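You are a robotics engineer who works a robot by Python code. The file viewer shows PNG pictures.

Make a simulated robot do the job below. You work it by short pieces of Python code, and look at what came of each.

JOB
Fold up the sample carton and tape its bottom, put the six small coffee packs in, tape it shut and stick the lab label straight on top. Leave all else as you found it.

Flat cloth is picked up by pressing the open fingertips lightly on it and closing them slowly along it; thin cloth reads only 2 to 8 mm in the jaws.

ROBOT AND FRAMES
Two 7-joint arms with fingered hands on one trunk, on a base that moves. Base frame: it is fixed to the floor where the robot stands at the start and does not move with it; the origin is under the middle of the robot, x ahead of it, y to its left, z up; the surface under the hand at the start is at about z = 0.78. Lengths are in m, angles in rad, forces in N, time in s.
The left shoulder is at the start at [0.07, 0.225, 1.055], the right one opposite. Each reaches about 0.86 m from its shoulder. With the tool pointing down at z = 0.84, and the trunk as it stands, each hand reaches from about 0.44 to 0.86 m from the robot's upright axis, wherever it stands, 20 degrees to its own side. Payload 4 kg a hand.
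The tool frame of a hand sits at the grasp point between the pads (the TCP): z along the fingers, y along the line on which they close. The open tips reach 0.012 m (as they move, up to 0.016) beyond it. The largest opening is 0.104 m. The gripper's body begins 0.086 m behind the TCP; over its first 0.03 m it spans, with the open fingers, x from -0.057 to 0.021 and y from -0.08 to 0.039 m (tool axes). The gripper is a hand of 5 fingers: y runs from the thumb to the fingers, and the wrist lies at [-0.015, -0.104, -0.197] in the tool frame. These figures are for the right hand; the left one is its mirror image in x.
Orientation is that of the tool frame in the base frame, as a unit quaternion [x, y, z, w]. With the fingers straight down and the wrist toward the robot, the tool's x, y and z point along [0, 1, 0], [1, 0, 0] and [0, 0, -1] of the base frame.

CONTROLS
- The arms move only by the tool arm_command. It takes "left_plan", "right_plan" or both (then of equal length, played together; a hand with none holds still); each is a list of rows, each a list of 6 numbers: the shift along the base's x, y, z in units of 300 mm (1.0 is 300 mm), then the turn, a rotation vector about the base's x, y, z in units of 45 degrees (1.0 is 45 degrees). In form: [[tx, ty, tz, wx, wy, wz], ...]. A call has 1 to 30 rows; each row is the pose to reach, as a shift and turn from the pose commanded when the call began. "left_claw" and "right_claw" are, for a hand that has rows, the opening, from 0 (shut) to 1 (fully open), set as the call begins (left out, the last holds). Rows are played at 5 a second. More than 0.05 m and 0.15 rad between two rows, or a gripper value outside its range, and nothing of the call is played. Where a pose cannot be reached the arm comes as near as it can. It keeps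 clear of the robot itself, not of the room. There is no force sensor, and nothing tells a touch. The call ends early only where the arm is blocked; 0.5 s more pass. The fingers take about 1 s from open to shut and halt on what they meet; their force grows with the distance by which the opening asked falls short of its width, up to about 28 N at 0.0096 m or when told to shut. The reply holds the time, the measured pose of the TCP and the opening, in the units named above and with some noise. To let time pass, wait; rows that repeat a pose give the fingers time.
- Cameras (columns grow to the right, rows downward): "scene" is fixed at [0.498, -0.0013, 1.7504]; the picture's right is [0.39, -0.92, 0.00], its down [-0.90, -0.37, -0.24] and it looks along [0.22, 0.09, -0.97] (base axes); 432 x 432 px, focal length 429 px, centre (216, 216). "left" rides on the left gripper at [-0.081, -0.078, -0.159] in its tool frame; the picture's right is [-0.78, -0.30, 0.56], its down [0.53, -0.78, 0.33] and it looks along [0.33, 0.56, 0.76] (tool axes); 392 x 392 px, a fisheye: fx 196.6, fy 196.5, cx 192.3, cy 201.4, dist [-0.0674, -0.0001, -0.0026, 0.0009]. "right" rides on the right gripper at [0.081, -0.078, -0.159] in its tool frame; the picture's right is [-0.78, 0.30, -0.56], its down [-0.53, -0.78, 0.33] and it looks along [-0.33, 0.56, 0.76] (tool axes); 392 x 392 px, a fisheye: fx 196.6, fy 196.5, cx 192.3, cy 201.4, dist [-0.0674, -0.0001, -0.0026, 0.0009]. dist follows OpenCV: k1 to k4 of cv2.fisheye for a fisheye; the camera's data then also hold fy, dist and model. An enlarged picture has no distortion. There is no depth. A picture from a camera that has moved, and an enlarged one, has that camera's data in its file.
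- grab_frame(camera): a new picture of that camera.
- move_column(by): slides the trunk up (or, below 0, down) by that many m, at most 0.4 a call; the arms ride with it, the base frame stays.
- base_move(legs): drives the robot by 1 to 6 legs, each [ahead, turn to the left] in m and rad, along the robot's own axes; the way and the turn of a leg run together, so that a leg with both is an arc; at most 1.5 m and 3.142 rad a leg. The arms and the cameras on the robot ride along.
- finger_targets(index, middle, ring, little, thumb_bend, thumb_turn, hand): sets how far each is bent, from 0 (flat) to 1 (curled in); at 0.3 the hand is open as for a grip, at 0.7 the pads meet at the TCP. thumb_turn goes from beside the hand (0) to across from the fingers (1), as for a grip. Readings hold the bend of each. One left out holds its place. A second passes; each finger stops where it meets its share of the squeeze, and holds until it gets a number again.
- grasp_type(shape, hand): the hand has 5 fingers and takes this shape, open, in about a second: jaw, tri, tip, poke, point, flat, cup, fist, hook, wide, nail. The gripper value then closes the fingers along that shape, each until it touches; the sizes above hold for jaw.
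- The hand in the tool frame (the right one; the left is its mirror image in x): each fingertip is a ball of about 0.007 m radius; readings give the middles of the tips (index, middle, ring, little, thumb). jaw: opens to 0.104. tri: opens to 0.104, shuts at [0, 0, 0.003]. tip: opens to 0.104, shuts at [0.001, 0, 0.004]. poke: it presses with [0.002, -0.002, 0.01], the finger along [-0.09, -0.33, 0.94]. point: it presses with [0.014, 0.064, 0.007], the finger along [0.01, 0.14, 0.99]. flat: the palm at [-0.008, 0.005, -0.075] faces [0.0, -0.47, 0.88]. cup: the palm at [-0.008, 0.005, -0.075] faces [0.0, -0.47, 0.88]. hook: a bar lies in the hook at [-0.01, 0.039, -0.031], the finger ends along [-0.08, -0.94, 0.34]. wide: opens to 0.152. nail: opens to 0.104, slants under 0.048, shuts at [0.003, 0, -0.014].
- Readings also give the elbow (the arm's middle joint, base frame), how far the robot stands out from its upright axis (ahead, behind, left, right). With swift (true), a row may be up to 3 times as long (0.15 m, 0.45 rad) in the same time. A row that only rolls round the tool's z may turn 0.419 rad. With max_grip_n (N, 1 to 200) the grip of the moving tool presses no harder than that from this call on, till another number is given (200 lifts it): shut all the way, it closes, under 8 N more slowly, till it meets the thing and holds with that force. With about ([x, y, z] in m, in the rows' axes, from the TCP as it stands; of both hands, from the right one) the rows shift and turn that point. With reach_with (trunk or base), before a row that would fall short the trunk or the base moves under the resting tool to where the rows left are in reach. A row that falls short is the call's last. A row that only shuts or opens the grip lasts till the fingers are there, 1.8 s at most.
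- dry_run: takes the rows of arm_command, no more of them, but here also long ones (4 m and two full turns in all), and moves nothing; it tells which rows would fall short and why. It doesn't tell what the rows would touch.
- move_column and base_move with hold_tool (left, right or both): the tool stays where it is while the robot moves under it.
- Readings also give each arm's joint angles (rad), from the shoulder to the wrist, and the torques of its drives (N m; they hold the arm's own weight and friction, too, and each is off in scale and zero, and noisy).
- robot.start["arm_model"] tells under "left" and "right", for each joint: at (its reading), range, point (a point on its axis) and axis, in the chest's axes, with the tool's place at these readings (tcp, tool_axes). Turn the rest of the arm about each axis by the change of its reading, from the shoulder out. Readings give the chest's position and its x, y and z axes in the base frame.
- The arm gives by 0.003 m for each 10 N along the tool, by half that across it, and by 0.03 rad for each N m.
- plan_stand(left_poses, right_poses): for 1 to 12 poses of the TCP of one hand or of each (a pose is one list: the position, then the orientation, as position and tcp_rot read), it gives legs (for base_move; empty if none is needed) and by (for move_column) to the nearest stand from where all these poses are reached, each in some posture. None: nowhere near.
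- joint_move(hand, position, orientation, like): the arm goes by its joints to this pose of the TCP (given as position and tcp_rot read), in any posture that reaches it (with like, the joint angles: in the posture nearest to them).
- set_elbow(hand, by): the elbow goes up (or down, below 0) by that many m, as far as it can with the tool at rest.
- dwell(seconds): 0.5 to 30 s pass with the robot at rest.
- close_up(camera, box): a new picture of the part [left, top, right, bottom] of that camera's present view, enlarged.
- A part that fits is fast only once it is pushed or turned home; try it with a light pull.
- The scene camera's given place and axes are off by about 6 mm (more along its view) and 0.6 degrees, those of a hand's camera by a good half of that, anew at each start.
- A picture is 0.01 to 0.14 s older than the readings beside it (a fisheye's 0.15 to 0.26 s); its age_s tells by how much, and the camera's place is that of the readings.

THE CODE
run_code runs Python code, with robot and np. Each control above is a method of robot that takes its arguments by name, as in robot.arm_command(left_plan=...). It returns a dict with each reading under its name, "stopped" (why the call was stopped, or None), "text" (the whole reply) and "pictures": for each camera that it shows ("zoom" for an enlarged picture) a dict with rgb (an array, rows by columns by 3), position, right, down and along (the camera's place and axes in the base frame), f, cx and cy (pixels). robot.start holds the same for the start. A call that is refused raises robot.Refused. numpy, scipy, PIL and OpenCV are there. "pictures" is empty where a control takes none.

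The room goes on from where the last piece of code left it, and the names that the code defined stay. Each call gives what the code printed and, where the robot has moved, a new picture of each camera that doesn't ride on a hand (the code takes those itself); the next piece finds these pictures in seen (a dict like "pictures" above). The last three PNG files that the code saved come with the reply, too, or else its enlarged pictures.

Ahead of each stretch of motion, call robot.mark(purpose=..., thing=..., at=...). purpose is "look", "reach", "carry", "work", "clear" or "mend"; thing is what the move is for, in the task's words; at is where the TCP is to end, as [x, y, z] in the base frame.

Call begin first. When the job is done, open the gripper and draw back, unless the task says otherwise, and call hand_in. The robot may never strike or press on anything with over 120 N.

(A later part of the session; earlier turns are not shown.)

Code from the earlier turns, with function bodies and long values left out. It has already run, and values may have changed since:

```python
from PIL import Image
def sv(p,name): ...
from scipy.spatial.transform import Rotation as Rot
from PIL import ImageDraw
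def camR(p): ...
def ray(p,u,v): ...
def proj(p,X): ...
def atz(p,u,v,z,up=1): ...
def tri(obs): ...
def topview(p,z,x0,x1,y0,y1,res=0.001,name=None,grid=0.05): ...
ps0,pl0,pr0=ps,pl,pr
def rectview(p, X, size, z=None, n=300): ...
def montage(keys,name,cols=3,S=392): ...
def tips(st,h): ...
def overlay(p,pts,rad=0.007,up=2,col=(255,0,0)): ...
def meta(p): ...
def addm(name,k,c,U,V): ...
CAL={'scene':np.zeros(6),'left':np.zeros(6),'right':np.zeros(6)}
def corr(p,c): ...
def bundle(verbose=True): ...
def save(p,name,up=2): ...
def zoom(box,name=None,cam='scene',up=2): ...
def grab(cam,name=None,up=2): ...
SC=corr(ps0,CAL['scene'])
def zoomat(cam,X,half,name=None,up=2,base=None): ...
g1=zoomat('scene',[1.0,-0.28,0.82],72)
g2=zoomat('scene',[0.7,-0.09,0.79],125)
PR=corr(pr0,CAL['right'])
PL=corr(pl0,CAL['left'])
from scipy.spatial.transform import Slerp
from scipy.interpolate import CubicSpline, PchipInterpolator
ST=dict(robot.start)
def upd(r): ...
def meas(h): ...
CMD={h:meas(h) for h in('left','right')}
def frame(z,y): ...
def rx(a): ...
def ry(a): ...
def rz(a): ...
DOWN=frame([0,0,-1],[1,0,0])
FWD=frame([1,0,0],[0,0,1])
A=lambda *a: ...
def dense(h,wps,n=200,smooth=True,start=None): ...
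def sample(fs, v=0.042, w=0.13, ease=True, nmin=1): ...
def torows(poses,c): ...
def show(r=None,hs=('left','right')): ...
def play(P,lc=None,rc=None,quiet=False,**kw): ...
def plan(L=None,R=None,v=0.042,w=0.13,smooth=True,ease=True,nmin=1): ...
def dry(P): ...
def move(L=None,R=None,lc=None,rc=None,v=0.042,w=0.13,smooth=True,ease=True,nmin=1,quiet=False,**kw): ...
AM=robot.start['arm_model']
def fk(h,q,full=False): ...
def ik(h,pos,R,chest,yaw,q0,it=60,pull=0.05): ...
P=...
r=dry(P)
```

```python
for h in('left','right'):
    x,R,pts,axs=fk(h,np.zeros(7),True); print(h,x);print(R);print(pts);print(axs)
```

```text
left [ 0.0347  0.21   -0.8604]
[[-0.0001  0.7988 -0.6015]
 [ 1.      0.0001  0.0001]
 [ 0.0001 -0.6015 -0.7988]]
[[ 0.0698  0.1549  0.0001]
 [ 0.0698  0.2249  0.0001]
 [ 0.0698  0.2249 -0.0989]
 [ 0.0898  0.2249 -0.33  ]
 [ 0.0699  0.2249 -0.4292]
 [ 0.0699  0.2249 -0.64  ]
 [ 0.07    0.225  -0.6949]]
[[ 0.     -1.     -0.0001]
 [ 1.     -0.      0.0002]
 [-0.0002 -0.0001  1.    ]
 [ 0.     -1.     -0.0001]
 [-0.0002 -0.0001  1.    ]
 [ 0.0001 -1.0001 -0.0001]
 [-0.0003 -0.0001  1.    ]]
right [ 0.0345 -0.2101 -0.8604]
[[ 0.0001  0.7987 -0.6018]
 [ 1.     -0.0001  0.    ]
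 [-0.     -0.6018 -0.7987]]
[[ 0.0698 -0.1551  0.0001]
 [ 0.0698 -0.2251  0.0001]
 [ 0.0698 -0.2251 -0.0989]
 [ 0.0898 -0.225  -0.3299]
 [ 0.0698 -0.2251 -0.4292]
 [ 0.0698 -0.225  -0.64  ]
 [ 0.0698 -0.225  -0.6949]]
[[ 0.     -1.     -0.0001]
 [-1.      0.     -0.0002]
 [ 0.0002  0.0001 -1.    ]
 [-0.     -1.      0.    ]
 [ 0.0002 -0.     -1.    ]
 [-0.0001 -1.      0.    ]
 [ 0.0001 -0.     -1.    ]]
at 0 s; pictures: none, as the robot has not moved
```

```python
RG=np.array(AM['left']['range'])
def Ry_(a):
    c,s=np.cos(a),np.sin(a); return np.array([[c,0,s],[0,1,0],[-s,0,c]])
T0L=fk('left',np.zeros(7))[1]; WT=np.array([0.015,-0.104,-0.197])
SW=np.radians(np.arange(-40,181,4.0))
def postures(h,pos,R,chest=None,yaw=None):
    chest=np.array(ST['chest position']) if chest is None else np.array(chest,float)
    yaw=ST['robot x, y, heading'][2] if yaw is None else yaw
    Rc=rz(np.degrees(yaw)).as_matrix(); p=Rc.T@(np.array(pos)-chest); Rm=Rc.T@R.as_matrix()
    M=np.diag([1,-1,1.])
    if h=='right': p=M@p; Rm=M@Rm@np.diag([-1,1,1.])
    w=p+Rm@WT; s=np.array([0.0698,0.225,0]); d=w-s; D=np.linalg.norm(d)
    u=np.array([0.02,0,-0.33]); f=np.array([-0.02,0,-0.31]); lu,lf=np.linalg.norm(u),np.linalg.norm(f)
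    c=(D*D-lu*lu-lf*lf)/(2*lu*lf)
    if abs(c)>1: return None,D
    q4=np.arccos(c)+np.arctan2(.02,.33)+np.arctan2(.02,.31)
    v=u+Ry_(-q4)@f; n0=v/np.linalg.norm(v); e0=u-n0*(u@n0); e0/=np.linalg.norm(e0); B0=np.array([n0,e0,np.cross(n0,e0)]).T
    n=d/D; dn=np.array([0,0,-1.])-n*(-n[2]); dn/=np.linalg.norm(dn); out=np.cross(n,dn)
    e=np.outer(np.cos(SW),dn)+np.outer(np.sin(SW),out)
    B=np.stack([np.tile(n,(len(SW),1)),e,np.cross(n,e)],-1); Rs=B@B0.T
    a=Rot.from_matrix(Rs).as_euler('YXZ'); q1=-a[:,0];q2=a[:,1];q3=a[:,2]
    wrap=lambda x:(x+np.pi)%(2*np.pi)-np.pi
    alt=np.stack([wrap(q1+np.pi),np.pi-q2,wrap(q3+np.pi)],1); cur=np.stack([q1,q2,q3],1)
    mg=lambda Q:np.minimum(Q-RG[:3,0],RG[:3,1]-Q).min(1)
    cur=np.where((mg(alt)>mg(cur))[:,None],alt,cur)
    Rw=np.transpose(Rs@Ry_(-q4),(0,2,1))@(Rm@T0L.T)
    b=Rot.from_matrix(Rw).as_euler('ZYZ')
    Qa=np.column_stack([cur,np.full(len(SW),q4),b[:,0],-b[:,1],b[:,2]])
    Qb=np.column_stack([cur,np.full(len(SW),q4),wrap(b[:,0]+np.pi),b[:,1],wrap(b[:,2]+np.pi)])
    el=s+Rs@u
    if h=='right': el=el@M
    return dict(Q=np.stack([Qa,Qb]),el=el@Rc.T+chest,elc=el,w=Rc@(M@w if h=='right' else w)+chest),D
def margins(o):
    Q=o['Q']; m=np.minimum(Q-RG[:,0],RG[:,1]-Q).min(2)
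    e=o['elc']; m=np.minimum(m,((np.hypot(e[:,0],e[:,1])-0.22)*5)[None,:])
    return m
def rep(h,pos,R,chest=None,yaw=None,tag=''):
    o,D=postures(h,pos,R,chest,yaw)
    if o is None: print(tag,h,'out of reach',round(D,3)); return
    m=margins(o); s=''
    for b in(0,1):
        ok=np.degrees(SW[m[b]>0.05]); i=m[b].argmax()
        s+=' | q6%s '%'-+'[b]+(('sw %d..%d(%d) best %d m%.2f '%(ok.min(),ok.max(),len(ok)*4,np.degrees(SW[i]),m[b,i])+str(np.round(o['Q'][b,i],1))) if len(ok) else 'none m%.2f'%m[b,i])
    print(tag,h[0],'D%.2f'%D,s)
def swivel(h):
    o,D=postures(h,*meas(h)); return np.degrees(SW[np.linalg.norm(o['el']-ST[h+'_elbow'],axis=1).argmin()])
for h in('left','right'): rep(h,*meas(h)); print(swivel(h))
for cz in(1.054,1.15,1.25,0.85):
  for bx in (0,-0.1):
    print('chest',cz,bx); ch=A(bx,0,cz)
    rep('right',A(0.53,-0.26,0.80),ry(10)*FWD,ch,0,'catch')
    rep('right',A(0.53,-0.08,0.97),FWD,ch,0,'open')
    rep('right',A(0.76,-0.08,1.04),DOWN,ch,0,'up')
    rep('left',A(0.53,0.05,0.785),rz(-0)*FWD,ch,0,'pinch')
    rep('left',A(0.58,0.05,1.04),DOWN,ch,0,'up')
```

```text
l D0.33  | q6- sw 48..136(92) best 68 m0.34 [ 1.3  1.2 -0.8  2.2  1.3 -1.7  0.8] | q6+ sw 48..136(92) best 68 m0.34 [ 1.3  1.2 -0.8  2.2 -1.8  1.7 -2.3]
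48.00000000000001
 r D0.40  | q6- sw 64..140(80) best 104 m0.61 [ 2.3  0.8 -1.8  1.9  1.5 -1.4  1.1] | q6+ sw 64..140(80) best 104 m0.61 [ 2.3  0.8 -1.8  1.9 -1.6  1.4 -2. ]
68.0
chest 1.054 0
catch r D0.41  | q6- sw 20..132(116) best 52 m0.63 [-0.1  0.7 -0.4  1.9 -1.9 -0.8  2.4] | q6+ sw 4..132(132) best 32 m0.63 [-0.2  0.4 -0.2  1.9  0.8  0.5 -0.5]
open r D0.35  | q6- sw 0..104(108) best 16 m0.39 [ 0.1  0.2 -0.6  2.1 -1.7 -0.6  1.6] | q6+ sw 0..104(108) best 16 m0.39 [ 0.1  0.2 -0.6  2.1  1.4  0.6 -1.6]
up r D0.63  | q6- sw -28..148(180) best 92 m0.45 [ 1.9  0.1 -1.5  0.5  1.4 -1.3  0.5] | q6+ sw 28..148(124) best 104 m0.38 [ 1.9  0.  -1.7  0.5 -1.6  1.2 -2.6]
pinch l D0.48  | q6- sw 0..92(96) best 40 m0.72 [ 0.3  0.3 -1.1  1.6 -1.9 -1.3  2.1] | q6+ sw 0..92(96) best 40 m0.72 [ 0.3  0.3 -1.1  1.6  1.2  1.3 -1.1]
up l D0.47  | q6- sw 59..156(100) best 112 m0.69 [ 2.2  0.4 -1.8  1.6  1.5 -1.3  1.2] | q6+ sw 59..156(100) best 112 m0.69 [ 2.2  0.4 -1.8  1.6 -1.6  1.3 -1.9]
chest 1.054 -0.1
catch r D0.48  | q6- sw -8..136(128) best 76 m0.65 [ 0.5  0.8 -1.1  1.6 -1.6 -1.1  2.4] | q6+ sw -8..136(148) best 44 m0.92 [ 0.1  0.5 -0.4  1.6  1.1  0.7 -0.7]
open r D0.43  | q6- sw -4..128(136) best 36 m0.71 [ 0.5  0.3 -0.8  1.8 -1.6 -0.8  1.7] | q6+ sw -4..128(136) best 36 m0.71 [ 0.5  0.3 -0.8  1.8  1.6  0.8 -1.4]
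up right out of reach 0.722
pinch l D0.54  | q6- sw -4..124(132) best 56 m0.68 [ 0.6  0.3 -1.3  1.2 -1.7 -1.3  2.2] | q6+ sw -4..124(132) best 56 m0.68 [ 0.6  0.3 -1.3  1.2  1.4  1.3 -0.9]
up l D0.56  | q6- sw -4..152(160) best 100 m0.66 [ 2.   0.3 -1.6  1.1  1.4 -1.3  0.9] | q6+ sw 32..152(124) best 100 m0.66 [ 2.   0.3 -1.6  1.1 -1.7  1.3 -2.2]
chest 1.15 0
catch r D0.49  | q6- sw 28..136(112) best 92 m0.55 [ 0.4  0.8 -1.4  1.5 -1.6 -1.4  2.4] | q6+ sw 4..136(136) best 59 m0.97 [-0.   0.6 -0.7  1.5  1.1  1.  -0.6]
open r D0.41  | q6- sw 0..100(104) best 28 m0.63 [ 0.1  0.4 -0.8  1.9 -1.9 -0.9  1.9] | q6+ sw 0..100(104) best 28 m0.63 [ 0.1  0.4 -0.8  1.9  1.2  0.9 -1.2]
up r D0.61  | q6- sw -20..144(168) best 92 m0.57 [ 1.7  0.2 -1.6  0.8  1.3 -1.2  0.7] | q6+ sw 32..144(116) best 100 m0.56 [ 1.8  0.2 -1.7  0.8 -1.8  1.1 -2.4]
pinch l D0.56  | q6- sw 0..92(96) best 40 m0.54 [ 0.3  0.2 -1.2  1.1 -2.  -1.4  2.3] | q6+ sw 0..92(96) best 40 m0.54 [ 0.3  0.2 -1.2  1.1  1.1  1.4 -0.8]
up l D0.45  | q6- sw 48..152(108) best 108 m0.74 [ 2.   0.4 -1.8  1.7  1.3 -1.3  1.4] | q6+ sw 48..152(108) best 108 m0.74 [ 2.   0.4 -1.8  1.7 -1.9  1.3 -1.8]
chest 1.15 -0.1
catch r D0.55  | q6- sw -16..140(128) best 88 m0.42 [ 0.6  0.7 -1.4  1.2 -1.6 -1.3  2.6] | q6+ sw -16..140(160) best 64 m0.96 [ 0.3  0.6 -0.9  1.2  1.2  1.1 -0.5]
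open r D0.48  | q6- sw -4..124(132) best 56 m0.83 [ 0.6  0.4 -1.2  1.6 -1.6 -1.2  2. ] | q6+ sw -4..124(132) best 56 m0.83 [ 0.6  0.4 -1.2  1.6  1.5  1.2 -1.1]
up right out of reach 0.704
pinch l D0.61  | q6- sw 0..128(132) best 64 m0.48 [ 0.6  0.1 -1.4  0.7 -1.7 -1.5  2.5] | q6+ sw -20..128(152) best 64 m0.48 [ 0.6  0.1 -1.4  0.7  1.5  1.5 -0.6]
up l D0.54  | q6- sw -4..148(156) best 96 m0.71 [ 1.8  0.3 -1.6  1.3  1.2 -1.3  1. ] | q6+ sw 36..148(116) best 96 m0.71 [ 1.8  0.3 -1.6  1.3 -1.9  1.3 -2.1]
chest 1.25 0
catch r D0.58  | q6- sw 40..144(108) best 100 m0.31 [ 0.4  0.6 -1.6  1.  -1.6 -1.6  2.7] | q6+ sw -4..144(152) best 59 m0.75 [ 0.1  0.5 -0.8  1.   0.9  1.3 -0.3]
open r D0.48  | q6- sw 0..96(100) best 40 m0.74 [ 0.2  0.4 -1.   1.6 -2.  -1.2  2.1] | q6+ sw 0..96(100) best 40 m0.74 [ 0.2  0.4 -1.   1.6  1.2  1.2 -1. ]
up r D0.60  | q6- sw -20..144(168) best 88 m0.59 [ 1.5  0.2 -1.5  0.8  1.1 -1.1  0.8] | q6+ sw 36..144(112) best 88 m0.59 [ 1.5  0.2 -1.5  0.8 -2.   1.1 -2.4]
pinch left out of reach 0.647
up l D0.44  | q6- sw -8..148(160) best 104 m0.73 [ 1.8  0.4 -1.8  1.8  1.  -1.2  1.5] | q6+ sw 40..148(112) best 104 m0.73 [ 1.8  0.4 -1.8  1.8 -2.1  1.2 -1.7]
chest 1.25 -0.1
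catch r D0.63  | q6- sw -40..116(72) best -40 m0.16 [ 0.4 -0.1  0.8  0.6  2.3 -1.3 -2.8] | q6+ sw -40..148(192) best 20 m0.52 [ 0.3  0.1 -0.2  0.6  0.2  1.2  0. ]
open r D0.54  | q6- sw 0..124(128) best 56 m0.71 [ 0.6  0.3 -1.2  1.2 -1.8 -1.3  2.3] | q6+ sw -4..124(132) best 56 m0.71 [ 0.6  0.3 -1.2  1.2  1.4  1.3 -0.9]
up right out of reach 0.699
pinch left out of reach 0.694
up l D0.53  | q6- sw -8..144(156) best 88 m0.73 [ 1.5  0.3 -1.5  1.3  1.  -1.2  1.1] | q6+ sw 40..144(108) best 92 m0.73 [ 1.6  0.3 -1.6  1.3 -2.1  1.2 -2. ]
chest 0.85 0
catch r D0.28  | q6- sw -4..148(152) best 4 m0.15 [ 0.   0.1  0.2  2.4  0.4 -0.3 -0.2] | q6+ sw -4..148(136) best 24 m0.15 [-0.   0.4  0.   2.4  2.7  0.4 -2.4]
open r D0.29  | q6- sw -8..152(164) best 4 m0.20 [ 0.5 -0.2 -0.4  2.3 -0.6 -0.7  0.3] | q6+ sw 0..119(124) best 8 m0.20 [ 0.5 -0.1 -0.5  2.3  2.5  0.7 -2.8]
up right out of reach 0.714
pinch l D0.35  | q6- sw 4..100(100) best 16 m0.40 [ 0.2  0.2 -0.7  2.1 -1.6 -0.7  1.4] | q6+ sw 4..100(100) best 16 m0.40 [ 0.2  0.2 -0.7  2.1  1.5  0.7 -1.7]
up l D0.58  | q6- sw 68..160(96) best 119 m0.48 [ 2.5  0.2 -1.8  1.   1.9 -1.5  0.8] | q6+ sw 68..160(96) best 119 m0.48 [ 2.5  0.2 -1.8  1.  -1.3  1.5 -2.4]
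chest 0.85 -0.1
catch r D0.37  | q6- sw -28..144(168) best 8 m0.48 [ 0.3  0.2  0.1  2.   0.1 -0.3  0.1] | q6+ sw -28..144(152) best 32 m0.48 [ 0.3  0.5 -0.2  2.   2.4  0.4 -2. ]
open r D0.39  | q6- sw -8..148(160) best 28 m0.54 [ 0.8  0.2 -0.6  2.  -0.8 -0.8  0.9] | q6+ sw -4..119(128) best 28 m0.54 [ 0.8  0.2 -0.6  2.   2.3  0.8 -2.2]
up right out of reach 0.798
pinch l D0.43  | q6- sw -4..128(136) best 44 m0.72 [ 0.6  0.3 -1.   1.8 -1.4 -1.   1.6] | q6+ sw -4..128(136) best 44 m0.72 [ 0.6  0.3 -1.   1.8  1.7  1.  -1.5]
up left out of reach 0.657
at 0 s; pictures: none, as the robot has not moved
```

```python
ROLL=A(0.185,0.027,-0.012)
def gunpose(C,psi,h,roll=None):
    # C roller centre, psi yaw of tool z (deg), h lean of the handle toward the motion
    z=A(np.cos(np.radians(psi)),np.sin(np.radians(psi)),0); m=A(-z[1],z[0],0); hh=np.radians(h)
    R=frame(z,m*np.cos(hh)-A(0,0,1)*np.sin(hh))
    return np.array(C)-R.apply(ROLL if roll is None else roll),R
def passposes(c,psi,top):
    m=A(-np.sin(np.radians(psi)),np.cos(np.radians(psi)),0); c=A(c[0],c[1],top); U=A(0,0,1)
    return [gunpose(c-m*0.144-U*0.045,psi,15),gunpose(c-m*0.13+U*.012,psi,20),gunpose(c+U*.012,psi,32),gunpose(c+m*0.13+U*.012,psi,45),gunpose(c+m*0.144-U*.045,psi,52),gunpose(c+m*0.15-U*.045,psi,28)]
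def minmargin(h,poses,ch,yaw=0):
    out=np.full(2,9.)
    for p,R in poses:
        o,D=postures(h,p,R,ch,yaw)
        if o is None: return np.full(2,-1.)
        out=np.minimum(out,margins(o).max(1))
    return out
for psi in(0,30,45,60,75,90):
    res=[]
    for cx in(0.4,0.45,0.5,0.55,0.6,0.65):
        for cy in(-0.2,-0.1,0,0.1):
            for cz in(1.1,1.25,1.4):
                m=minmargin('right',passposes((cx,cy),psi,0.975),A(0,0,cz)); res.append((round(m.max(),2),cx,cy,cz,m.argmax()))
    res.sort(reverse=True); print(psi,res[:6])
```

```text
0 [(np.float64(0.63), 0.65, -0.2, 1.1, np.int64(0)), (np.float64(0.58), 0.65, -0.2, 1.25, np.int64(0)), (np.float64(0.56), 0.65, -0.2, 1.4, np.int64(0)), (np.float64(0.54), 0.6, -0.2, 1.4, np.int64(0)), (np.float64(0.47), 0.6, -0.2, 1.1, np.int64(0)), (np.float64(0.39), 0.6, -0.2, 1.25, np.int64(0))]
30 [(np.float64(0.54), 0.65, -0.1, 1.1, np.int64(1)), (np.float64(0.42), 0.65, 0, 1.1, np.int64(0)), (np.float64(0.42), 0.6, 0, 1.4, np.int64(0)), (np.float64(0.42), 0.55, 0, 1.4, np.int64(0)), (np.float64(0.4), 0.6, 0, 1.1, np.int64(0)), (np.float64(0.39), 0.5, 0, 1.4, np.int64(0))]
45 [(np.float64(0.55), 0.65, 0, 1.1, np.int64(1)), (np.float64(0.41), 0.6, 0, 1.1, np.int64(1)), (np.float64(0.39), 0.6, -0.1, 1.4, np.int64(1)), (np.float64(0.37), 0.65, 0, 1.25, np.int64(1)), (np.float64(0.37), 0.65, -0.1, 1.25, np.int64(1)), (np.float64(0.34), 0.65, 0.1, 1.1, np.int64(1))]
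60 [(np.float64(0.43), 0.6, 0.1, 1.1, np.int64(1)), (np.float64(0.37), 0.55, 0.1, 1.1, np.int64(1)), (np.float64(0.34), 0.6, 0.1, 1.25, np.int64(1)), (np.float64(0.33), 0.55, 0.1, 1.25, np.int64(1)), (np.float64(0.33), 0.55, 0, 1.4, np.int64(1)), (np.float64(0.3), 0.4, 0.1, 1.4, np.int64(0))]
75 [(np.float64(0.25), 0.45, 0.1, 1.4, np.int64(1)), (np.float64(0.17), 0.4, 0.1, 1.4, np.int64(0)), (np.float64(0.15), 0.5, 0.1, 1.25, np.int64(0)), (np.float64(0.12), 0.5, 0.1, 1.1, np.int64(0)), (np.float64(0.09), 0.45, -0.2, 1.4, np.int64(1)), (np.float64(0.07), 0.45, 0, 1.4, np.int64(0))]
90 [(np.float64(0.12), 0.4, 0.1, 1.4, np.int64(0)), (np.float64(0.04), 0.4, -0.2, 1.4, np.int64(1)), (np.float64(0.02), 0.4, -0.1, 1.4, np.int64(0)), (np.float64(0.0), 0.4, 0, 1.4, np.int64(0)), (np.float64(-0.02), 0.45, 0.1, 1.25, np.int64(0)), (np.float64(-0.06), 0.45, 0.1, 1.1, np.int64(0))]
at 0 s; pictures: none, as the robot has not moved
```

```python
HP=np.array([[0.006,0.066,0.01],[-0.043,0.064,-0.012],[0,-0.067,0.009],[0.1,-0.078,-0.159],[0.02,0.04,-0.086],[-0.055,0.04,-0.086],[-0.015,-0.104,-0.197]])
def handpts(h): return HP*(A(-1,1,1) if h=='left' else 1)
def pick(h,pos,R,sw,b,ch=None,yaw=None):
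    o,D=postures(h,pos,R,ch,yaw); i=np.abs(np.degrees(SW)-sw).argmin(); return o['Q'][b,i]
def jpath(h,q0,q1,ch=None,yaw=None,n=11):
    ch=np.array(ST['chest position']) if ch is None else ch; yaw=ST['robot x, y, heading'][2] if yaw is None else yaw
    Rc=rz(np.degrees(yaw)).as_matrix()
    for t in np.linspace(0,1,n):
        q=np.array(q0)*(1-t)+np.array(q1)*t; x,R,pts,_=fk(h,q,True); H=(x+handpts(h)@R.T)@Rc.T+ch
        print('%.1f'%t,Rc@x+ch,'box',H.min(0).round(2),H.max(0).round(2),'elb',(Rc@pts[3]+ch).round(2))
ch=A(0.05,0,1.154)
tp,tR=A(0.50,-0.26,0.82),ry(10)*FWD
rep('right',tp,tR,ch,0)
for b,sw in((0,60),(1,50)):
    q1=pick('right',tp,tR,sw,b,ch,0); print(q1); jpath('right',ST['right_joint angles'],q1,ch,0)
tpl,tRl=A(0.53,0.03,0.80),rz(-15)*ry(20)*FWD
rep('left',tpl,tRl,ch,0)
for b,sw in((0,50),(1,50)):
    q1=pick('left',tpl,tRl,sw,b,ch,0); print(q1); jpath('left',ST['left_joint angles'],q1,ch,0)
```

```text
r D0.44  | q6- sw 32..128(100) best 88 m0.62 [ 0.   0.9 -1.1  1.8 -1.8 -1.4  2.4] | q6+ sw 12..128(120) best 52 m0.75 [-0.4  0.5 -0.4  1.8  0.8  0.9 -0.5]
[-0.3292  0.642  -0.493   1.7603 -2.1733 -1.034   2.5419]
0.0 [ 0.5761 -0.1599  1.1509] box [ 0.47 -0.21  1.14] [ 0.64 -0.06  1.35] elb [ 0.38 -0.42  1.18]
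0.1 [ 0.6093 -0.0953  1.114 ] box [ 0.5  -0.19  1.1 ] [ 0.67 -0.07  1.31] elb [ 0.38 -0.42  1.13]
0.2 [ 0.6362 -0.0507  1.0931] box [ 0.52 -0.19  1.04] [ 0.7  -0.02  1.28] elb [ 0.38 -0.42  1.08]
0.3 [ 0.66   -0.0332  1.0773] box [ 0.53 -0.2   1.  ] [ 0.71 -0.01  1.21] elb [ 0.36 -0.42  1.03]
0.4 [ 0.6791 -0.042   1.055 ] box [ 0.53 -0.24  0.98] [ 0.71 -0.02  1.12] elb [ 0.33 -0.42  0.99]
0.5 [ 0.6885 -0.0699  1.0197] box [ 0.52 -0.26  0.94] [ 0.71 -0.01  1.08] elb [ 0.29 -0.42  0.95]
0.6 [ 0.6833 -0.1074  0.9725] box [ 0.5  -0.25  0.86] [ 0.7  -0.03  1.01] elb [ 0.25 -0.42  0.92]
0.7 [ 0.661  -0.147   0.9206] box [ 0.46 -0.24  0.79] [ 0.68 -0.08  0.96] elb [ 0.2  -0.42  0.9 ]
0.8 [ 0.6223 -0.1853  0.8733] box [ 0.41 -0.25  0.75] [ 0.64 -0.13  0.94] elb [ 0.15 -0.42  0.89]
0.9 [ 0.5684 -0.2226  0.8384] box [ 0.35 -0.26  0.75] [ 0.59 -0.15  0.92] elb [ 0.1  -0.42  0.88]
1.0 [ 0.5005 -0.2601  0.8205] box [ 0.29 -0.32  0.75] [ 0.52 -0.16  0.89] elb [ 0.05 -0.42  0.89]
[-0.4022  0.498  -0.3142  1.7603  0.7667  0.9073 -0.4697]
0.0 [ 0.5761 -0.1599  1.1509] box [ 0.47 -0.21  1.14] [ 0.64 -0.06  1.35] elb [ 0.38 -0.42  1.18]
0.1 [ 0.5298 -0.1038  1.0839] box [ 0.46 -0.18  1.05] [ 0.6  -0.06  1.29] elb [ 0.39 -0.42  1.13]
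0.2 [ 0.4735 -0.0581  1.054 ] box [ 0.42 -0.19  1.  ] [ 0.56 -0.04  1.25] elb [ 0.38 -0.41  1.08]
0.3 [ 0.4272 -0.0285  1.0574] box [ 0.39 -0.19  0.98] [0.57 0.   1.2 ] elb [ 0.36 -0.41  1.02]
0.4 [ 0.4058 -0.0186  1.0801] box [ 0.38 -0.2   1.  ] [0.59 0.02 1.14] elb [ 0.33 -0.4   0.98]
0.5 [ 0.4142 -0.0292  1.1024] box [ 0.36 -0.21  1.01] [0.59 0.02 1.15] elb [ 0.3  -0.4   0.93]
0.6 [ 0.4466 -0.0582  1.1054] box [ 0.37 -0.22  0.96] [ 0.57 -0.    1.13] elb [ 0.25 -0.4   0.9 ]
0.7 [ 0.4884 -0.1015  1.0768] box [ 0.39 -0.23  0.88] [ 0.54 -0.05  1.1 ] elb [ 0.2  -0.39  0.88]
0.8 [ 0.5212 -0.1533  1.0138] box [ 0.42 -0.25  0.82] [ 0.56 -0.11  1.07] elb [ 0.14 -0.39  0.87]
0.9 [ 0.5286 -0.2078  0.9237] box [ 0.36 -0.26  0.79] [ 0.55 -0.14  0.99] elb [ 0.08 -0.38  0.87]
1.0 [ 0.5005 -0.26    0.8205] box [ 0.29 -0.31  0.75] [ 0.52 -0.16  0.89] elb [ 0.02 -0.38  0.88]
 l D0.45  | q6- sw -4..116(124) best 40 m0.81 [ 0.2  0.5 -1.1  1.7 -1.8 -1.   2.1] | q6+ sw -8..116(128) best 40 m0.81 [ 0.2  0.5 -1.1  1.7  1.4  1.  -1.1]
[ 0.2712  0.5178 -1.2925  1.7078 -1.6711 -1.0778  2.0724]
0.0 [0.5112 0.3067 1.0956] box [0.41 0.21 1.09] [0.58 0.36 1.29] elb [0.28 0.5  1.07]
0.1 [0.5618 0.3139 1.0586] box [0.44 0.2  1.04] [0.63 0.38 1.25] elb [0.29 0.49 1.05]
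0.2 [0.6031 0.3232 1.0197] box [0.47 0.2  1.  ] [0.67 0.39 1.2 ] elb [0.29 0.48 1.03]
0.3 [0.6344 0.3301 0.9824] box [0.49 0.19 0.95] [0.69 0.4  1.14] elb [0.29 0.47 1.  ]
0.4 [0.6559 0.3295 0.9491] box [0.5  0.17 0.91] [0.71 0.4  1.08] elb [0.29 0.45 0.98]
0.5 [0.6681 0.3167 0.9206] box [0.49 0.15 0.87] [0.72 0.38 1.02] elb [0.28 0.44 0.96]
0.6 [0.6706 0.2882 0.8958] box [0.48 0.12 0.84] [0.72 0.35 0.99] elb [0.27 0.43 0.94]
0.7 [0.6614 0.2426 0.8728] box [0.45 0.09 0.81] [0.71 0.3  0.96] elb [0.26 0.41 0.92]
0.8 [0.6373 0.1812 0.8496] box [0.42 0.05 0.79] [0.68 0.23 0.93] elb [0.24 0.4  0.9 ]
0.9 [0.5945 0.108  0.8252] box [0.37 0.01 0.76] [0.63 0.17 0.9 ] elb [0.22 0.39 0.88]
1.0 [0.5305 0.0297 0.8003] box [ 0.32 -0.02  0.73] [0.56 0.1  0.87] elb [0.2  0.37 0.87]
[ 0.2712  0.5178 -1.2925  1.7078  1.4705  1.0778 -1.0692]
0.0 [0.5112 0.3067 1.0956] box [0.41 0.21 1.09] [0.58 0.36 1.29] elb [0.28 0.5  1.07]
0.1 [0.545  0.245  1.0587] box [0.44 0.19 1.05] [0.62 0.31 1.25] elb [0.29 0.49 1.05]
0.2 [0.5668 0.1829 1.0248] box [0.44 0.14 1.  ] [0.64 0.29 1.2 ] elb [0.29 0.48 1.03]
0.3 [0.5795 0.1248 0.9955] box [0.43 0.08 0.96] [0.65 0.27 1.14] elb [0.29 0.47 1.  ]
0.4 [0.5862 0.0745 0.9708] box [0.43 0.03 0.93] [0.66 0.25 1.08] elb [0.29 0.45 0.98]
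0.5 [0.5894 0.0352 0.9487] box [ 0.42 -0.01  0.9 ] [0.65 0.22 1.04] elb [0.28 0.44 0.96]
0.6 [0.59   0.0086 0.9266] box [ 0.41 -0.03  0.87] [0.65 0.2  1.01] elb [0.27 0.43 0.94]
0.7 [ 0.5873 -0.0043  0.9015] box [ 0.4  -0.04  0.84] [0.64 0.17 0.98] elb [0.26 0.41 0.92]
0.8 [ 0.5788 -0.0041  0.8718] box [ 0.38 -0.03  0.81] [0.62 0.15 0.94] elb [0.24 0.4  0.9 ]
0.9 [0.5609 0.008  0.8374] box [ 0.36 -0.01  0.77] [0.59 0.12 0.91] elb [0.22 0.39 0.88]
1.0 [0.5305 0.0298 0.8003] box [ 0.32 -0.02  0.73] [0.56 0.1  0.87] elb [0.2  0.37 0.87]
at 0 s; pictures: none, as the robot has not moved
```

```python
def dp(h,poses,q0=None,chs=None,yaw=None,maxd=0.45,verbose=True,b0=None):
    # best worst-case margin over continuous posture paths
    prev=None; back=[]; Qs=[]
    for k,(p,R) in enumerate(poses):
        ch=chs if (chs is None or np.ndim(chs)==1) else chs[k]
        o,D=postures(h,p,R,ch,yaw)
        if o is None:
            if verbose: print('out of reach at',k,round(D,3))
            return -9,None
        Q=o['Q'].reshape(-1,7); m=margins(o).reshape(-1); Qs.append(Q)
        if prev is None:
            val=m.copy()
            if q0 is not None: val[np.abs(Q-np.array(q0)).max(1)>max(maxd,np.abs(Q-np.array(q0)).max(1).min()+0.05)]=-9
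            if b0 is not None: val[np.arange(len(Q))//len(SW)!=b0]=-9
            cost=np.zeros(len(Q))
        else:
            d=np.abs(Q[:,None]-prev[None]).max(2); cand=np.where(d<maxd,np.minimum(val[None],m[:,None]),-9)
            c2=cost[None]+((Q[:,None]-prev[None])**2).sum(2)
            j=(np.minimum(cand,0.45)-0.01*c2).argmax(1); ar=np.arange(len(Q)); val=cand[ar,j]; cost=c2[ar,j]; back.append(j)
        prev=Q
    i=(np.minimum(val,.45)-0.01*cost).argmax(); best=val[i]; path=[i]
    for j in back[::-1]: path.append(j[path[-1]])
    path=path[::-1]; out=[(np.degrees(SW[i%len(SW)]),Qs[k][i]) for k,i in enumerate(path)]
    if verbose:
        print(h,'margin',round(best,2))
        for k in sorted(set(np.linspace(0,len(out)-1,7).astype(int))): print('  ',k,round(out[k][0]),out[k][1].round(2))
    return best,out
def seq(h,wps,v=0.03,w=0.1):
    return [wps[0]]+sample({h:dense(h,wps[1:],start=wps[0])},v,w,ease=False)[h]
ch=A(0.05,0,1.154)
sr=seq('right',[(A(0.53,-0.26,0.81),ry(10)*FWD),(A(0.53,-0.08,0.97),FWD),(A(0.62,-0.08,1.08),ry(45)*FWD),(A(0.76,-0.08,1.05),DOWN)])
sl=seq('left',[(A(0.53,0.05,0.785),FWD),(A(0.5,0.05,0.95),ry(45)*FWD),(A(0.58,0.05,1.05),DOWN)])
for b in(0,1):
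    dp('right',sr,chs=ch,yaw=0,b0=b); dp('left',sl,chs=ch,yaw=0,b0=b)
```

```text
right margin 0.16
   0 100 [ 0.39  0.91 -1.49  1.67 -1.62 -1.55  2.39]
   4 76 [ 0.47  0.78 -1.51  1.86 -1.61 -1.54  2.06]
   8 64 [ 0.61  0.6  -1.55  1.98 -1.59 -1.56  1.76]
   12 64 [ 0.81  0.62 -1.38  2.33 -0.9  -1.53  1.37]
   16 60 [ 1.02  0.52 -1.04  2.25 -0.12 -1.6   1.1 ]
   20 44 [ 1.07  0.29 -0.73  1.86  0.24 -1.68  0.77]
   24 44 [ 1.33  0.14 -0.75  1.15  0.54 -1.61  0.59]
left margin 0.07
   0 64 [ 0.5   0.3  -1.7   1.25 -1.65 -1.77  2.18]
   2 72 [ 0.7   0.41 -1.91  1.69 -1.37 -1.83  1.93]
   5 72 [ 0.88  0.49 -1.9   2.15 -1.   -1.85  1.67]
   8 68 [ 0.95  0.49 -1.64  2.4  -0.54 -1.89  1.45]
   10 60 [ 0.92  0.44 -1.31  2.44 -0.21 -1.93  1.25]
   13 72 [ 1.3   0.47 -1.23  2.28  0.53 -1.91  1.41]
   16 64 [ 1.36  0.38 -1.02  1.91  0.84 -1.91  1.17]
right margin -0.05
   0 96 [ 0.31  0.9  -1.38  1.67  1.48  1.5  -0.75]
   4 64 [ 0.25  0.74 -1.23  1.86  1.41  1.37 -1.07]
   8 52 [ 0.41  0.58 -1.31  1.98  1.44  1.38 -1.37]
   12 44 [ 0.47  0.51 -1.03  2.33  2.16  1.26 -1.97]
   16 24 [ 0.6   0.13 -0.59  2.25  2.8   1.46 -2.6 ]
   20 0 [ 0.81 -0.24 -0.22  1.86  2.86  1.67 -3.  ]
   24 -8 [ 1.17 -0.29  0.03  1.15  2.87  1.68 -3.05]
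left margin -0.13
   0 40 [ 0.25  0.28 -1.28  1.25  1.16  1.53 -0.9 ]
   2 40 [ 0.26  0.43 -1.34  1.69  1.41  1.4  -1.23]
   5 40 [ 0.33  0.51 -1.34  2.15  1.88  1.39 -1.68]
   8 28 [ 0.28  0.34 -1.05  2.4   2.33  1.47 -2.21]
   10 20 [ 0.34  0.13 -0.84  2.44  2.58  1.67 -2.53]
   13 4 [ 0.53 -0.23 -0.51  2.28  2.72  1.97 -2.91]
   16 -8 [ 0.81 -0.43 -0.2   1.91  2.69  2.14 -3.11]
at 0 s; pictures: none, as the robot has not moved
```

```python
ch=A(0.0,0,1.054)
sr=seq('right',[(A(0.53,-0.26,0.81),ry(10)*FWD),(A(0.53,-0.08,0.97),FWD),(A(0.67,-0.08,1.10),ry(45)*FWD),(A(0.745,-0.08,1.05),DOWN)])
sl=seq('left',[(A(0.53,0.05,0.785),FWD),(A(0.545,0.05,0.97),ry(45)*FWD),(A(0.565,0.05,1.05),DOWN)])
dp('right',sr,chs=ch,yaw=0,b0=0); dp('left',sl,chs=ch,yaw=0,b0=0)
tp,tR=A(0.50,-0.26,0.88),ry(15)*FWD
rep('right',tp,tR)
qr1=pick('right',tp,tR,60,0); print(qr1); jpath('right',ST['right_joint angles'],qr1)
P=plan(L=[(A(0.54,0.2,0.92),rz(-12)*ry(50)*FWD),(A(0.535,0.03,0.83),rz(-15)*ry(20)*FWD)]); dry(P); dp('left',P['left'],q0=ST['left_joint angles']);
```

```text
right margin 0.26
   0 100 [ 0.7   1.04 -1.61  1.91 -1.41 -1.46  2.26]
   4 84 [ 0.81  0.84 -1.62  2.05 -1.34 -1.52  1.93]
   8 72 [ 0.89  0.63 -1.51  2.11 -1.29 -1.5   1.64]
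   12 72 [ 1.18  0.6  -1.27  2.22 -0.47 -1.48  1.34]
   16 56 [ 1.3   0.38 -0.87  1.84  0.13 -1.45  0.91]
   20 44 [ 1.43  0.17 -0.69  1.37  0.37 -1.57  0.62]
   24 44 [ 1.65  0.   -0.72  0.68  0.59 -1.55  0.43]
left margin 0.24
   0 68 [ 0.65  0.41 -1.63  1.56 -1.56 -1.62  2.  ]
   2 76 [ 0.89  0.49 -1.74  1.9  -1.2  -1.65  1.78]
   5 80 [ 1.16  0.53 -1.66  2.21 -0.62 -1.7   1.57]
   8 80 [ 1.36  0.52 -1.43  2.27 -0.   -1.74  1.45]
   10 80 [ 1.49  0.5  -1.31  2.19  0.38 -1.75  1.4 ]
   13 80 [ 1.65  0.47 -1.22  1.96  0.83 -1.74  1.29]
   16 80 [ 1.77  0.4  -1.22  1.65  1.17 -1.75  1.14]
 r D0.31  | q6- sw 8..119(116) best 16 m0.26 [-0.3  0.2  0.1  2.3 -1.9 -0.   2.1] | q6+ sw 8..119(116) best 16 m0.26 [-0.3  0.2  0.1  2.3  1.2  0.  -1. ]
[-0.2302  0.8387 -0.346   2.2523 -1.4332 -0.7577  1.922 ]
0.0 [ 0.5273 -0.1599  1.051 ] box [ 0.42 -0.21  1.04] [ 0.59 -0.06  1.25] elb [ 0.33 -0.42  1.08]
0.1 [ 0.5335 -0.0946  1.0159] box [ 0.44 -0.19  1.  ] [ 0.6  -0.07  1.21] elb [ 0.33 -0.43  1.03]
0.2 [ 0.532  -0.0445  1.0036] box [ 0.45 -0.19  0.95] [ 0.59 -0.02  1.2 ] elb [ 0.32 -0.43  0.99]
0.3 [ 0.5316 -0.0177  1.0059] box [ 0.45 -0.2   0.93] [ 0.58 -0.    1.15] elb [ 0.3  -0.44  0.95]
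0.4 [ 0.5364 -0.0162  1.0113] box [ 0.44 -0.21  0.93] [0.57 0.   1.07] elb [ 0.28 -0.44  0.91]
0.5 [ 0.545  -0.0363  1.0094] box [ 0.43 -0.24  0.93] [0.56 0.01 1.07] elb [ 0.24 -0.45  0.88]
0.6 [ 0.5523 -0.0712  0.9952] box [ 0.41 -0.24  0.88] [ 0.57 -0.01  1.03] elb [ 0.21 -0.45  0.85]
0.7 [ 0.5534 -0.114   0.9701] box [ 0.38 -0.25  0.82] [ 0.57 -0.05  1.01] elb [ 0.16 -0.45  0.83]
0.8 [ 0.5455 -0.1601  0.939 ] box [ 0.35 -0.26  0.8 ] [ 0.56 -0.1   1.01] elb [ 0.12 -0.46  0.82]
0.9 [ 0.5279 -0.2085  0.9077] box [ 0.32 -0.27  0.81] [ 0.55 -0.15  0.99] elb [ 0.08 -0.46  0.82]
1.0 [ 0.5005 -0.2601  0.8804] box [ 0.28 -0.32  0.81] [ 0.53 -0.16  0.95] elb [ 0.04 -0.47  0.83]
12 rows: every row is in reach
left fingertips at the last pose, as now bent (base frame): [[0.555, 0.017, 0.883], [0.561, 0.033, 0.884], [0.562, 0.051, 0.886], [0.547, 0.07, 0.89], [0.517, 0.034, 0.774]]
left margin 0.14
   0 64 [ 1.12  1.2  -0.58  2.2   1.22 -1.64  0.78]
   1 68 [ 1.07  1.23 -0.63  2.24  1.11 -1.46  0.81]
   3 76 [ 1.02  1.26 -0.83  2.32  0.76 -1.13  0.97]
   5 76 [ 0.79  1.16 -0.86  2.37  0.23 -0.97  1.16]
   7 72 [ 0.65  0.97 -1.06  2.33 -0.45 -0.97  1.43]
   9 64 [ 0.59  0.73 -1.24  2.14 -0.99 -1.02  1.64]
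   11 60 [ 0.58  0.6  -1.33  2.   -1.22 -1.06  1.76]
at 0 s; pictures: scene
```

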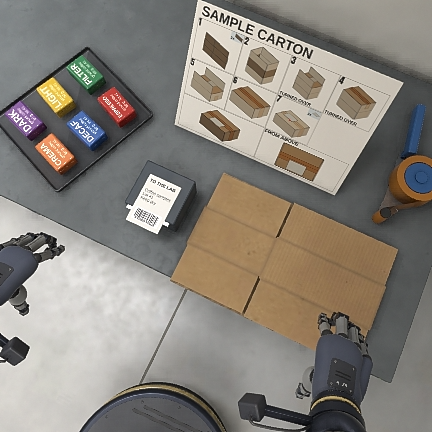

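```python
def jmove(h,p,R,like=None):
    kw={} if like is None else dict(like=[float(x) for x in like])
    r=upd(robot.joint_move(hand=h,position=[float(x) for x in p],orientation=[float(x) for x in R.as_quat()],**kw))
    CMD[h]=(np.array(p,float),R)
    if r['stopped']: CMD[h]=meas(h)
    show(hs=(h,)); return r
def mark(purpose,thing,at): robot.mark(purpose=purpose,thing=thing,at=[float(round(x,3)) for x in at])
def tipsW(h): return tips(ST,h)
RB=rz(-2.3)
Rr=RB*ry(10)*FWD; Rl=rz(-15)*ry(20)*FWD
thumb=A(0,-0.032,0.002)
pre_r=A(0.528,-0.26,0.772)-Rr.apply(thumb)
pre_l=A(0.572,0.02,0.811)-Rl.apply(A(0.011,0.059,0.004))
print(pre_r,pre_l)
mark('reach','sample carton (near flaps)',pre_r)
tp=A(0.505,-0.26,0.84)
jmove('right',tp,Rr,like=pick('right',tp,Rr,64,0))
P=plan(L=[(A(0.54,0.2,0.92),rz(-12)*ry(50)*FWD),(A(0.535,0.04,0.81),Rl),(pre_l,Rl)],R=[(pre_r,Rr)])
r=dry(P)
if 'every row' in r['text']: play(P,rc=0.48)
print(tipsW('left'),tipsW('right'))
gl=grab('left','a.png');gr=grab('right','b.png')
```

```text
[ 0.5316 -0.2601  0.8039] [0.546  0.0156 0.7569]
Traceback (most recent call last):
  File "code20", line 18, in <module>
    jmove('right',tp,Rr,like=pick('right',tp,Rr,64,0))
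    ~~~~~^^^^^^^^^^^^^^^^^^^^^^^^^^^^^^^^^^^^^^^^^^^^^
  File "code20", line 4, in jmove
    r=upd(robot.joint_move(hand=h,position=[float(x) for x in p],orientation=[float(x) for x in R.as_quat()],**kw))
          ~~~~~~~~~~~~~~~~^^^^^^^^^^^^^^^^^^^^^^^^^^^^^^^^^^^^^^^^^^^^^^^^^^^^^^^^^^^^^^^^^^^^^^^^^^^^^^^^^^^^^^^^
Refused: it found no way there; nothing moved
at 0 s; pictures: scene
```

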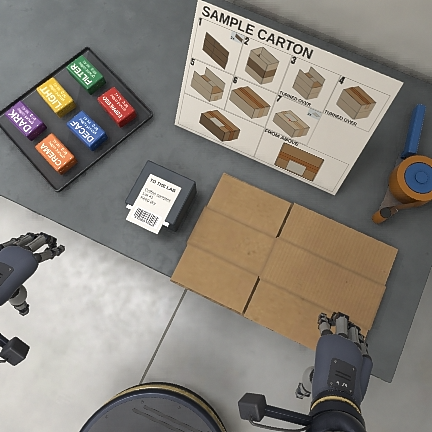

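```python
def jdev(h,q0,q1,n=21):
    X=np.array([fk(h,np.array(q0)*(1-t)+np.array(q1)*t)[0] for t in np.linspace(0,1,n)])
    a,b=X[0],X[-1]; d=b-a; t=np.clip((X-a)@d/max(d@d,1e-9),0,1)
    return np.linalg.norm(X-a-np.outer(t,d),axis=1).max(), min(a[2],b[2])-X[:,2].min(), np.linalg.norm(X-a-np.outer(np.linspace(0,1,n),d),axis=1).max()
q0=ST['right_joint angles']; res=[]
for x,y,z in[(0.505,-0.26,0.84),(0.52,-0.22,0.86),(0.54,-0.2,0.9),(0.56,-0.2,0.93),(0.52,-0.16,0.86)]:
  for pit in(10,25,40):
    for yw in(-15,0,20):
      R=rz(yw)*ry(pit)*FWD; o,D=postures('right',A(x,y,z),R)
      if o is None: continue
      m=margins(o)
      for sw in(40,60,80,100):
        i=np.abs(np.degrees(SW)-sw).argmin()
        if m[0,i]>0.15: res.append((*np.round(jdev('right',q0,o['Q'][0,i]),3),x,y,z,pit,yw,sw,round(m[0,i],2),o['Q'][0,i].round(1)))
res.sort(key=lambda r:r[0])
for r in res[:14]: print([float(v) for v in r[:-1]],r[-1])
print([[float(v) for v in r[:-1]] for r in res if r[3]==0.505 and r[6]==10 and r[7]==0])
```

```text
[0.103, 0.0, 0.118, 0.505, -0.26, 0.84, 40.0, 20.0, 100.0, 0.27] [ 0.2  1.4 -0.8  2.2 -1.  -0.6  2.2]
[0.113, 0.0, 0.124, 0.505, -0.26, 0.84, 25.0, 20.0, 100.0, 0.38] [ 0.2  1.3 -0.9  2.1 -1.5 -0.8  2.5]
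[0.114, 0.0, 0.127, 0.505, -0.26, 0.84, 25.0, 20.0, 80.0, 0.38] [-0.3  1.1 -0.3  2.1 -1.7 -0.5  2.5]
[0.119, 0.0, 0.144, 0.505, -0.26, 0.84, 40.0, 20.0, 80.0, 0.27] [-0.3  1.2 -0.1  2.2 -0.6 -0.3  1.6]
[0.121, 0.0, 0.141, 0.505, -0.26, 0.84, 25.0, 20.0, 60.0, 0.16] [-0.4  0.8 -0.   2.1 -2.1 -0.2  2.8]
[0.121, 0.0, 0.131, 0.52, -0.22, 0.86, 25.0, 20.0, 80.0, 0.33] [ 0.   1.1 -0.6  2.2 -1.3 -0.6  2.2]
[0.127, 0.0, 0.136, 0.52, -0.22, 0.86, 25.0, 20.0, 100.0, 0.33] [ 0.8  1.3 -1.4  2.2 -1.3 -0.9  2.3]
[0.127, 0.0, 0.146, 0.56, -0.2, 0.93, 25.0, 20.0, 80.0, 0.3] [ 0.5  1.2 -0.8  2.2 -0.9 -0.6  1.9]
[0.128, 0.0, 0.14, 0.54, -0.2, 0.9, 25.0, 20.0, 80.0, 0.29] [ 0.3  1.2 -0.8  2.2 -1.  -0.6  2. ]
[0.129, 0.0, 0.137, 0.56, -0.2, 0.93, 10.0, 20.0, 80.0, 0.43] [ 0.5  1.1 -0.9  2.1 -1.5 -0.8  2.4]
[0.13, 0.0, 0.146, 0.52, -0.22, 0.86, 40.0, 20.0, 100.0, 0.22] [ 1.1  1.4 -1.6  2.3 -0.8 -0.7  2. ]
[0.131, 0.0, 0.138, 0.54, -0.2, 0.9, 10.0, 20.0, 80.0, 0.43] [ 0.3  1.1 -0.9  2.1 -1.6 -0.8  2.4]
[0.132, 0.0, 0.142, 0.56, -0.2, 0.93, 10.0, 20.0, 60.0, 0.43] [ 0.1  0.9 -0.5  2.1 -1.6 -0.5  2.3]
[0.133, 0.0, 0.141, 0.52, -0.22, 0.86, 10.0, 20.0, 80.0, 0.44] [ 0.1  1.  -0.7  2.  -1.8 -0.8  2.6]
[[0.149, 0.0, 0.179, 0.505, -0.26, 0.84, 10.0, 0.0, 80.0, 0.45], [0.153, 0.0, 0.185, 0.505, -0.26, 0.84, 10.0, 0.0, 60.0, 0.45], [0.161, 0.0, 0.199, 0.505, -0.26, 0.84, 10.0, 0.0, 40.0, 0.45], [0.161, 0.0, 0.193, 0.505, -0.26, 0.84, 10.0, 0.0, 100.0, 0.45]]
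at 0 s; pictures: none, as the robot has not moved
```

```python
for tp,R,sw in[(A(0.505,-0.26,0.85),rz(15)*ry(20)*FWD,84),(A(0.52,-0.24,0.87),rz(20)*ry(25)*FWD,96),(A(0.53,-0.22,0.90),rz(20)*ry(35)*FWD,90)]:
    q1=pick('right',tp,R,sw,0); print(q1,jdev('right',q0,q1)); jpath('right',q0,q1,n=6)
    try:
        jmove('right',tp,R,like=q1); break
    except robot.Refused as e: print('refused',e)
```

```text
[-0.1744  1.1262 -0.4531  2.1443 -1.5717 -0.7002  2.3929] (np.float64(0.12088938047059046), np.float64(0.0), np.float64(0.13705226836206105))
0.0 [ 0.5273 -0.1599  1.051 ] box [ 0.42 -0.21  1.04] [ 0.59 -0.06  1.25] elb [ 0.33 -0.42  1.08]
0.2 [ 0.5545 -0.0781  0.9969] box [ 0.45 -0.21  0.94] [ 0.61 -0.05  1.19] elb [ 0.31 -0.45  0.99]
0.4 [ 0.5772 -0.0762  0.977 ] box [ 0.45 -0.27  0.9 ] [ 0.6  -0.06  1.04] elb [ 0.26 -0.47  0.93]
0.6 [ 0.5841 -0.1337  0.9325] box [ 0.42 -0.3   0.85] [ 0.6  -0.07  0.97] elb [ 0.19 -0.49  0.89]
0.8 [ 0.5566 -0.1983  0.8761] box [ 0.36 -0.31  0.78] [ 0.57 -0.14  0.96] elb [ 0.12 -0.5   0.88]
1.0 [ 0.5055 -0.2599  0.8504] box [ 0.3  -0.33  0.78] [ 0.53 -0.21  0.92] elb [ 0.06 -0.52  0.9 ]
refused it found no way there; nothing moved
[ 0.3664  1.3255 -0.9792  2.1861 -1.3249 -0.7424  2.3673] (np.float64(0.11243096747250976), np.float64(0.0), np.float64(0.12483946059818181))
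0.0 [ 0.5273 -0.1599  1.051 ] box [ 0.42 -0.21  1.04] [ 0.59 -0.06  1.25] elb [ 0.33 -0.42  1.08]
0.2 [ 0.5481 -0.0845  1.001 ] box [ 0.45 -0.21  0.95] [ 0.61 -0.05  1.2 ] elb [ 0.31 -0.45  1.02]
0.4 [ 0.5641 -0.0736  0.9851] box [ 0.45 -0.26  0.91] [ 0.59 -0.06  1.07] elb [ 0.26 -0.48  0.98]
0.6 [ 0.5725 -0.1178  0.9496] box [ 0.42 -0.3   0.88] [ 0.6  -0.05  0.99] elb [ 0.21 -0.51  0.95]
0.8 [ 0.5554 -0.1756  0.8988] box [ 0.37 -0.31  0.81] [ 0.57 -0.11  0.98] elb [ 0.16 -0.53  0.95]
1.0 [ 0.5205 -0.2399  0.8703] box [ 0.32 -0.33  0.81] [ 0.55 -0.21  0.94] elb [ 0.12 -0.54  0.97]
right [ 0.5198 -0.2401  0.8698] err mm [-0.2 -0.1 -0.2] deg [-0.   0.1  0.2] grip 0.1038 q [0.297, 1.311, -0.902, 2.178, -1.34, -0.717, 2.368] elb [0.1099, -0.5392, 0.9637]
t 5.5 chest [-0.0005, -0.0005, 1.0547] base [0.0014, -0.0007, 0.001] stopped None
at 6 s; pictures: scene
```

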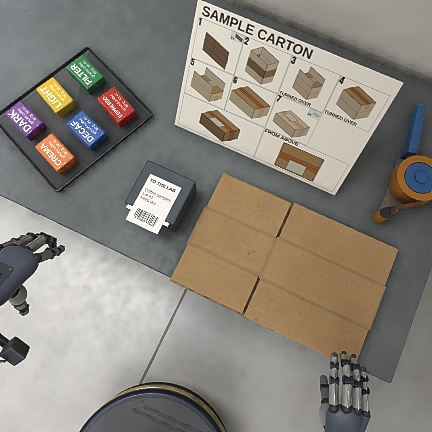

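```python
Rr=rz(8)*ry(10)*FWD
pre_r=A(0.528,-0.26,0.772)-Rr.apply(thumb)
P=plan(L=[(A(0.54,0.2,0.92),rz(-12)*ry(50)*FWD),(A(0.535,0.04,0.81),Rl),(pre_l,Rl)],R=[(pre_r,Rr)])
r=dry(P)
if 'every row' in r['text']: play(P,rc=0.48)
print(tipsW('left'),tipsW('right'),ST['right_fingertips'])
gl=grab('left','a.png');gr=grab('right','b.png')
```

```text
14 rows: every row is in reach
left fingertips at the last pose, as now bent (base frame): [[0.566, 0.003, 0.81], [0.572, 0.019, 0.811], [0.573, 0.036, 0.813], [0.558, 0.056, 0.817], [0.528, 0.019, 0.701]]
right fingertips at the last pose, as now bent (base frame): [[0.544, -0.252, 0.86], [0.547, -0.268, 0.861], [0.546, -0.286, 0.862], [0.529, -0.303, 0.863], [0.523, -0.261, 0.745]]
left [0.5455 0.0137 0.7568] err mm [-0.5 -1.9 -0.1] deg [-0.1 -0.1  0. ] grip 0.1036 q [0.152, 0.332, -0.867, 1.731, -1.73, -0.667, 1.965] elb [0.1319, 0.3186, 0.7454]
right [ 0.5306 -0.2594  0.8043] err mm [-1.   0.1  0.4] deg [-0.2 -0.1  0. ] grip 0.0501 q [0.225, 1.014, -0.998, 1.859, -1.696, -1.101, 2.442] elb [0.121, -0.4928, 0.8739]
t 9.3 chest [-0.0007, -0.0005, 1.0556] base [0.0014, -0.0007, 0.001] stopped None
[[0.5656 0.0017 0.8104]
 [0.5713 0.0184 0.8113]
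 [0.5729 0.0356 0.8129]
 [0.5586 0.0549 0.8171]
 [0.5276 0.0188 0.7011]] [[ 0.5388 -0.2524  0.8354]
 [ 0.5422 -0.2689  0.8354]
 [ 0.5403 -0.2857  0.8369]
 [ 0.5306 -0.303   0.8411]
 [ 0.5282 -0.2589  0.7711]] [[0.0057, 0.0322, 0.0036], [-0.0111, 0.0324, 0.0046], [-0.0275, 0.0331, 0.0002], [-0.0433, 0.0351, -0.0123], [0.0009, -0.0331, 0.0035]]
at 9 s; pictures: scene, a.png, b.png
```

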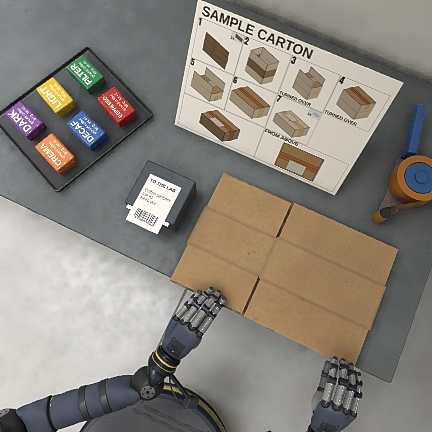

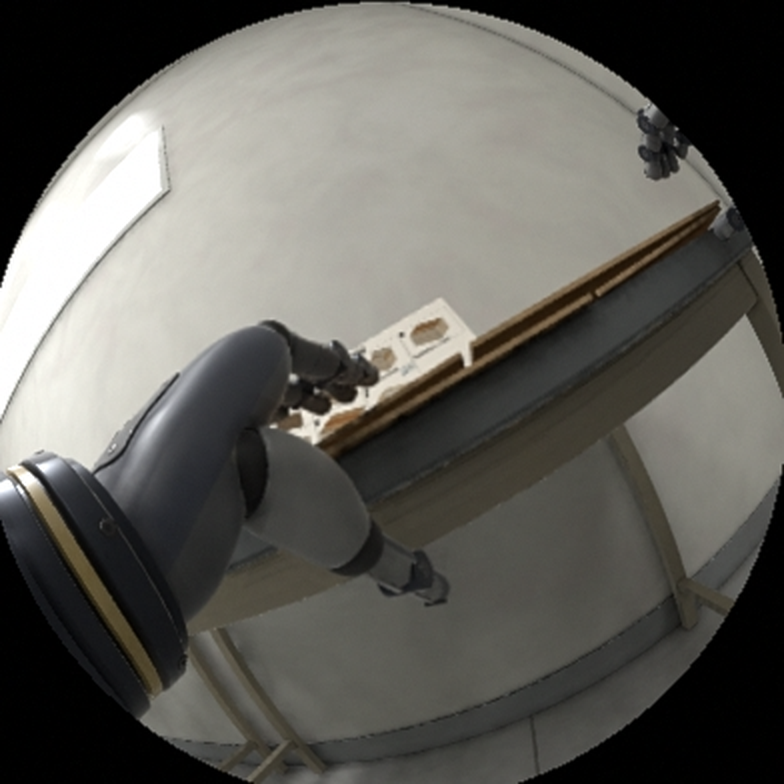

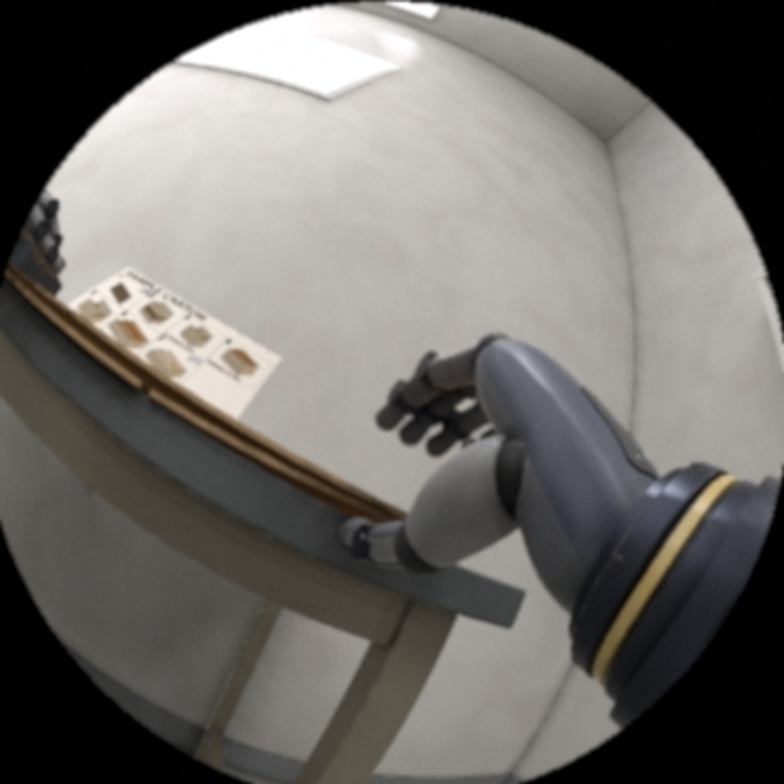

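```python
def draw(p,pts=(),lines=(),rad=0.007,up=2,name=None):
    im=overlay(p,pts,rad,up); d=ImageDraw.Draw(im)
    for L in lines:
        uv=(proj(p,np.array(L))+.5)*up-.5; d.line([tuple(x) for x in uv],fill=(0,255,255),width=1)
    if name: im.save(name)
    return im
ex=lambda y,x0=0.5498,y0=-0.052: x0+(y-y0)*0.04
lip=[[ex(y),y,0.7915] for y in(-0.15,-0.31)]
th=tipsW('right')[4]
za=zoomat('right',th+A(0.01,0,0.01),26,base=gr); draw(za,[th],[lip],name='a.png')
zb=zoomat('left',A(0.54,-0.24,0.785),14,base=gl); draw(zb,[th],[lip],name='b.png')
zc=zoomat('scene',A(0.54,-0.26,0.79),30); draw(zc,[th],[lip],name='c.png')
```

```text
at 9 s; pictures: a.png, b.png, c.png
```

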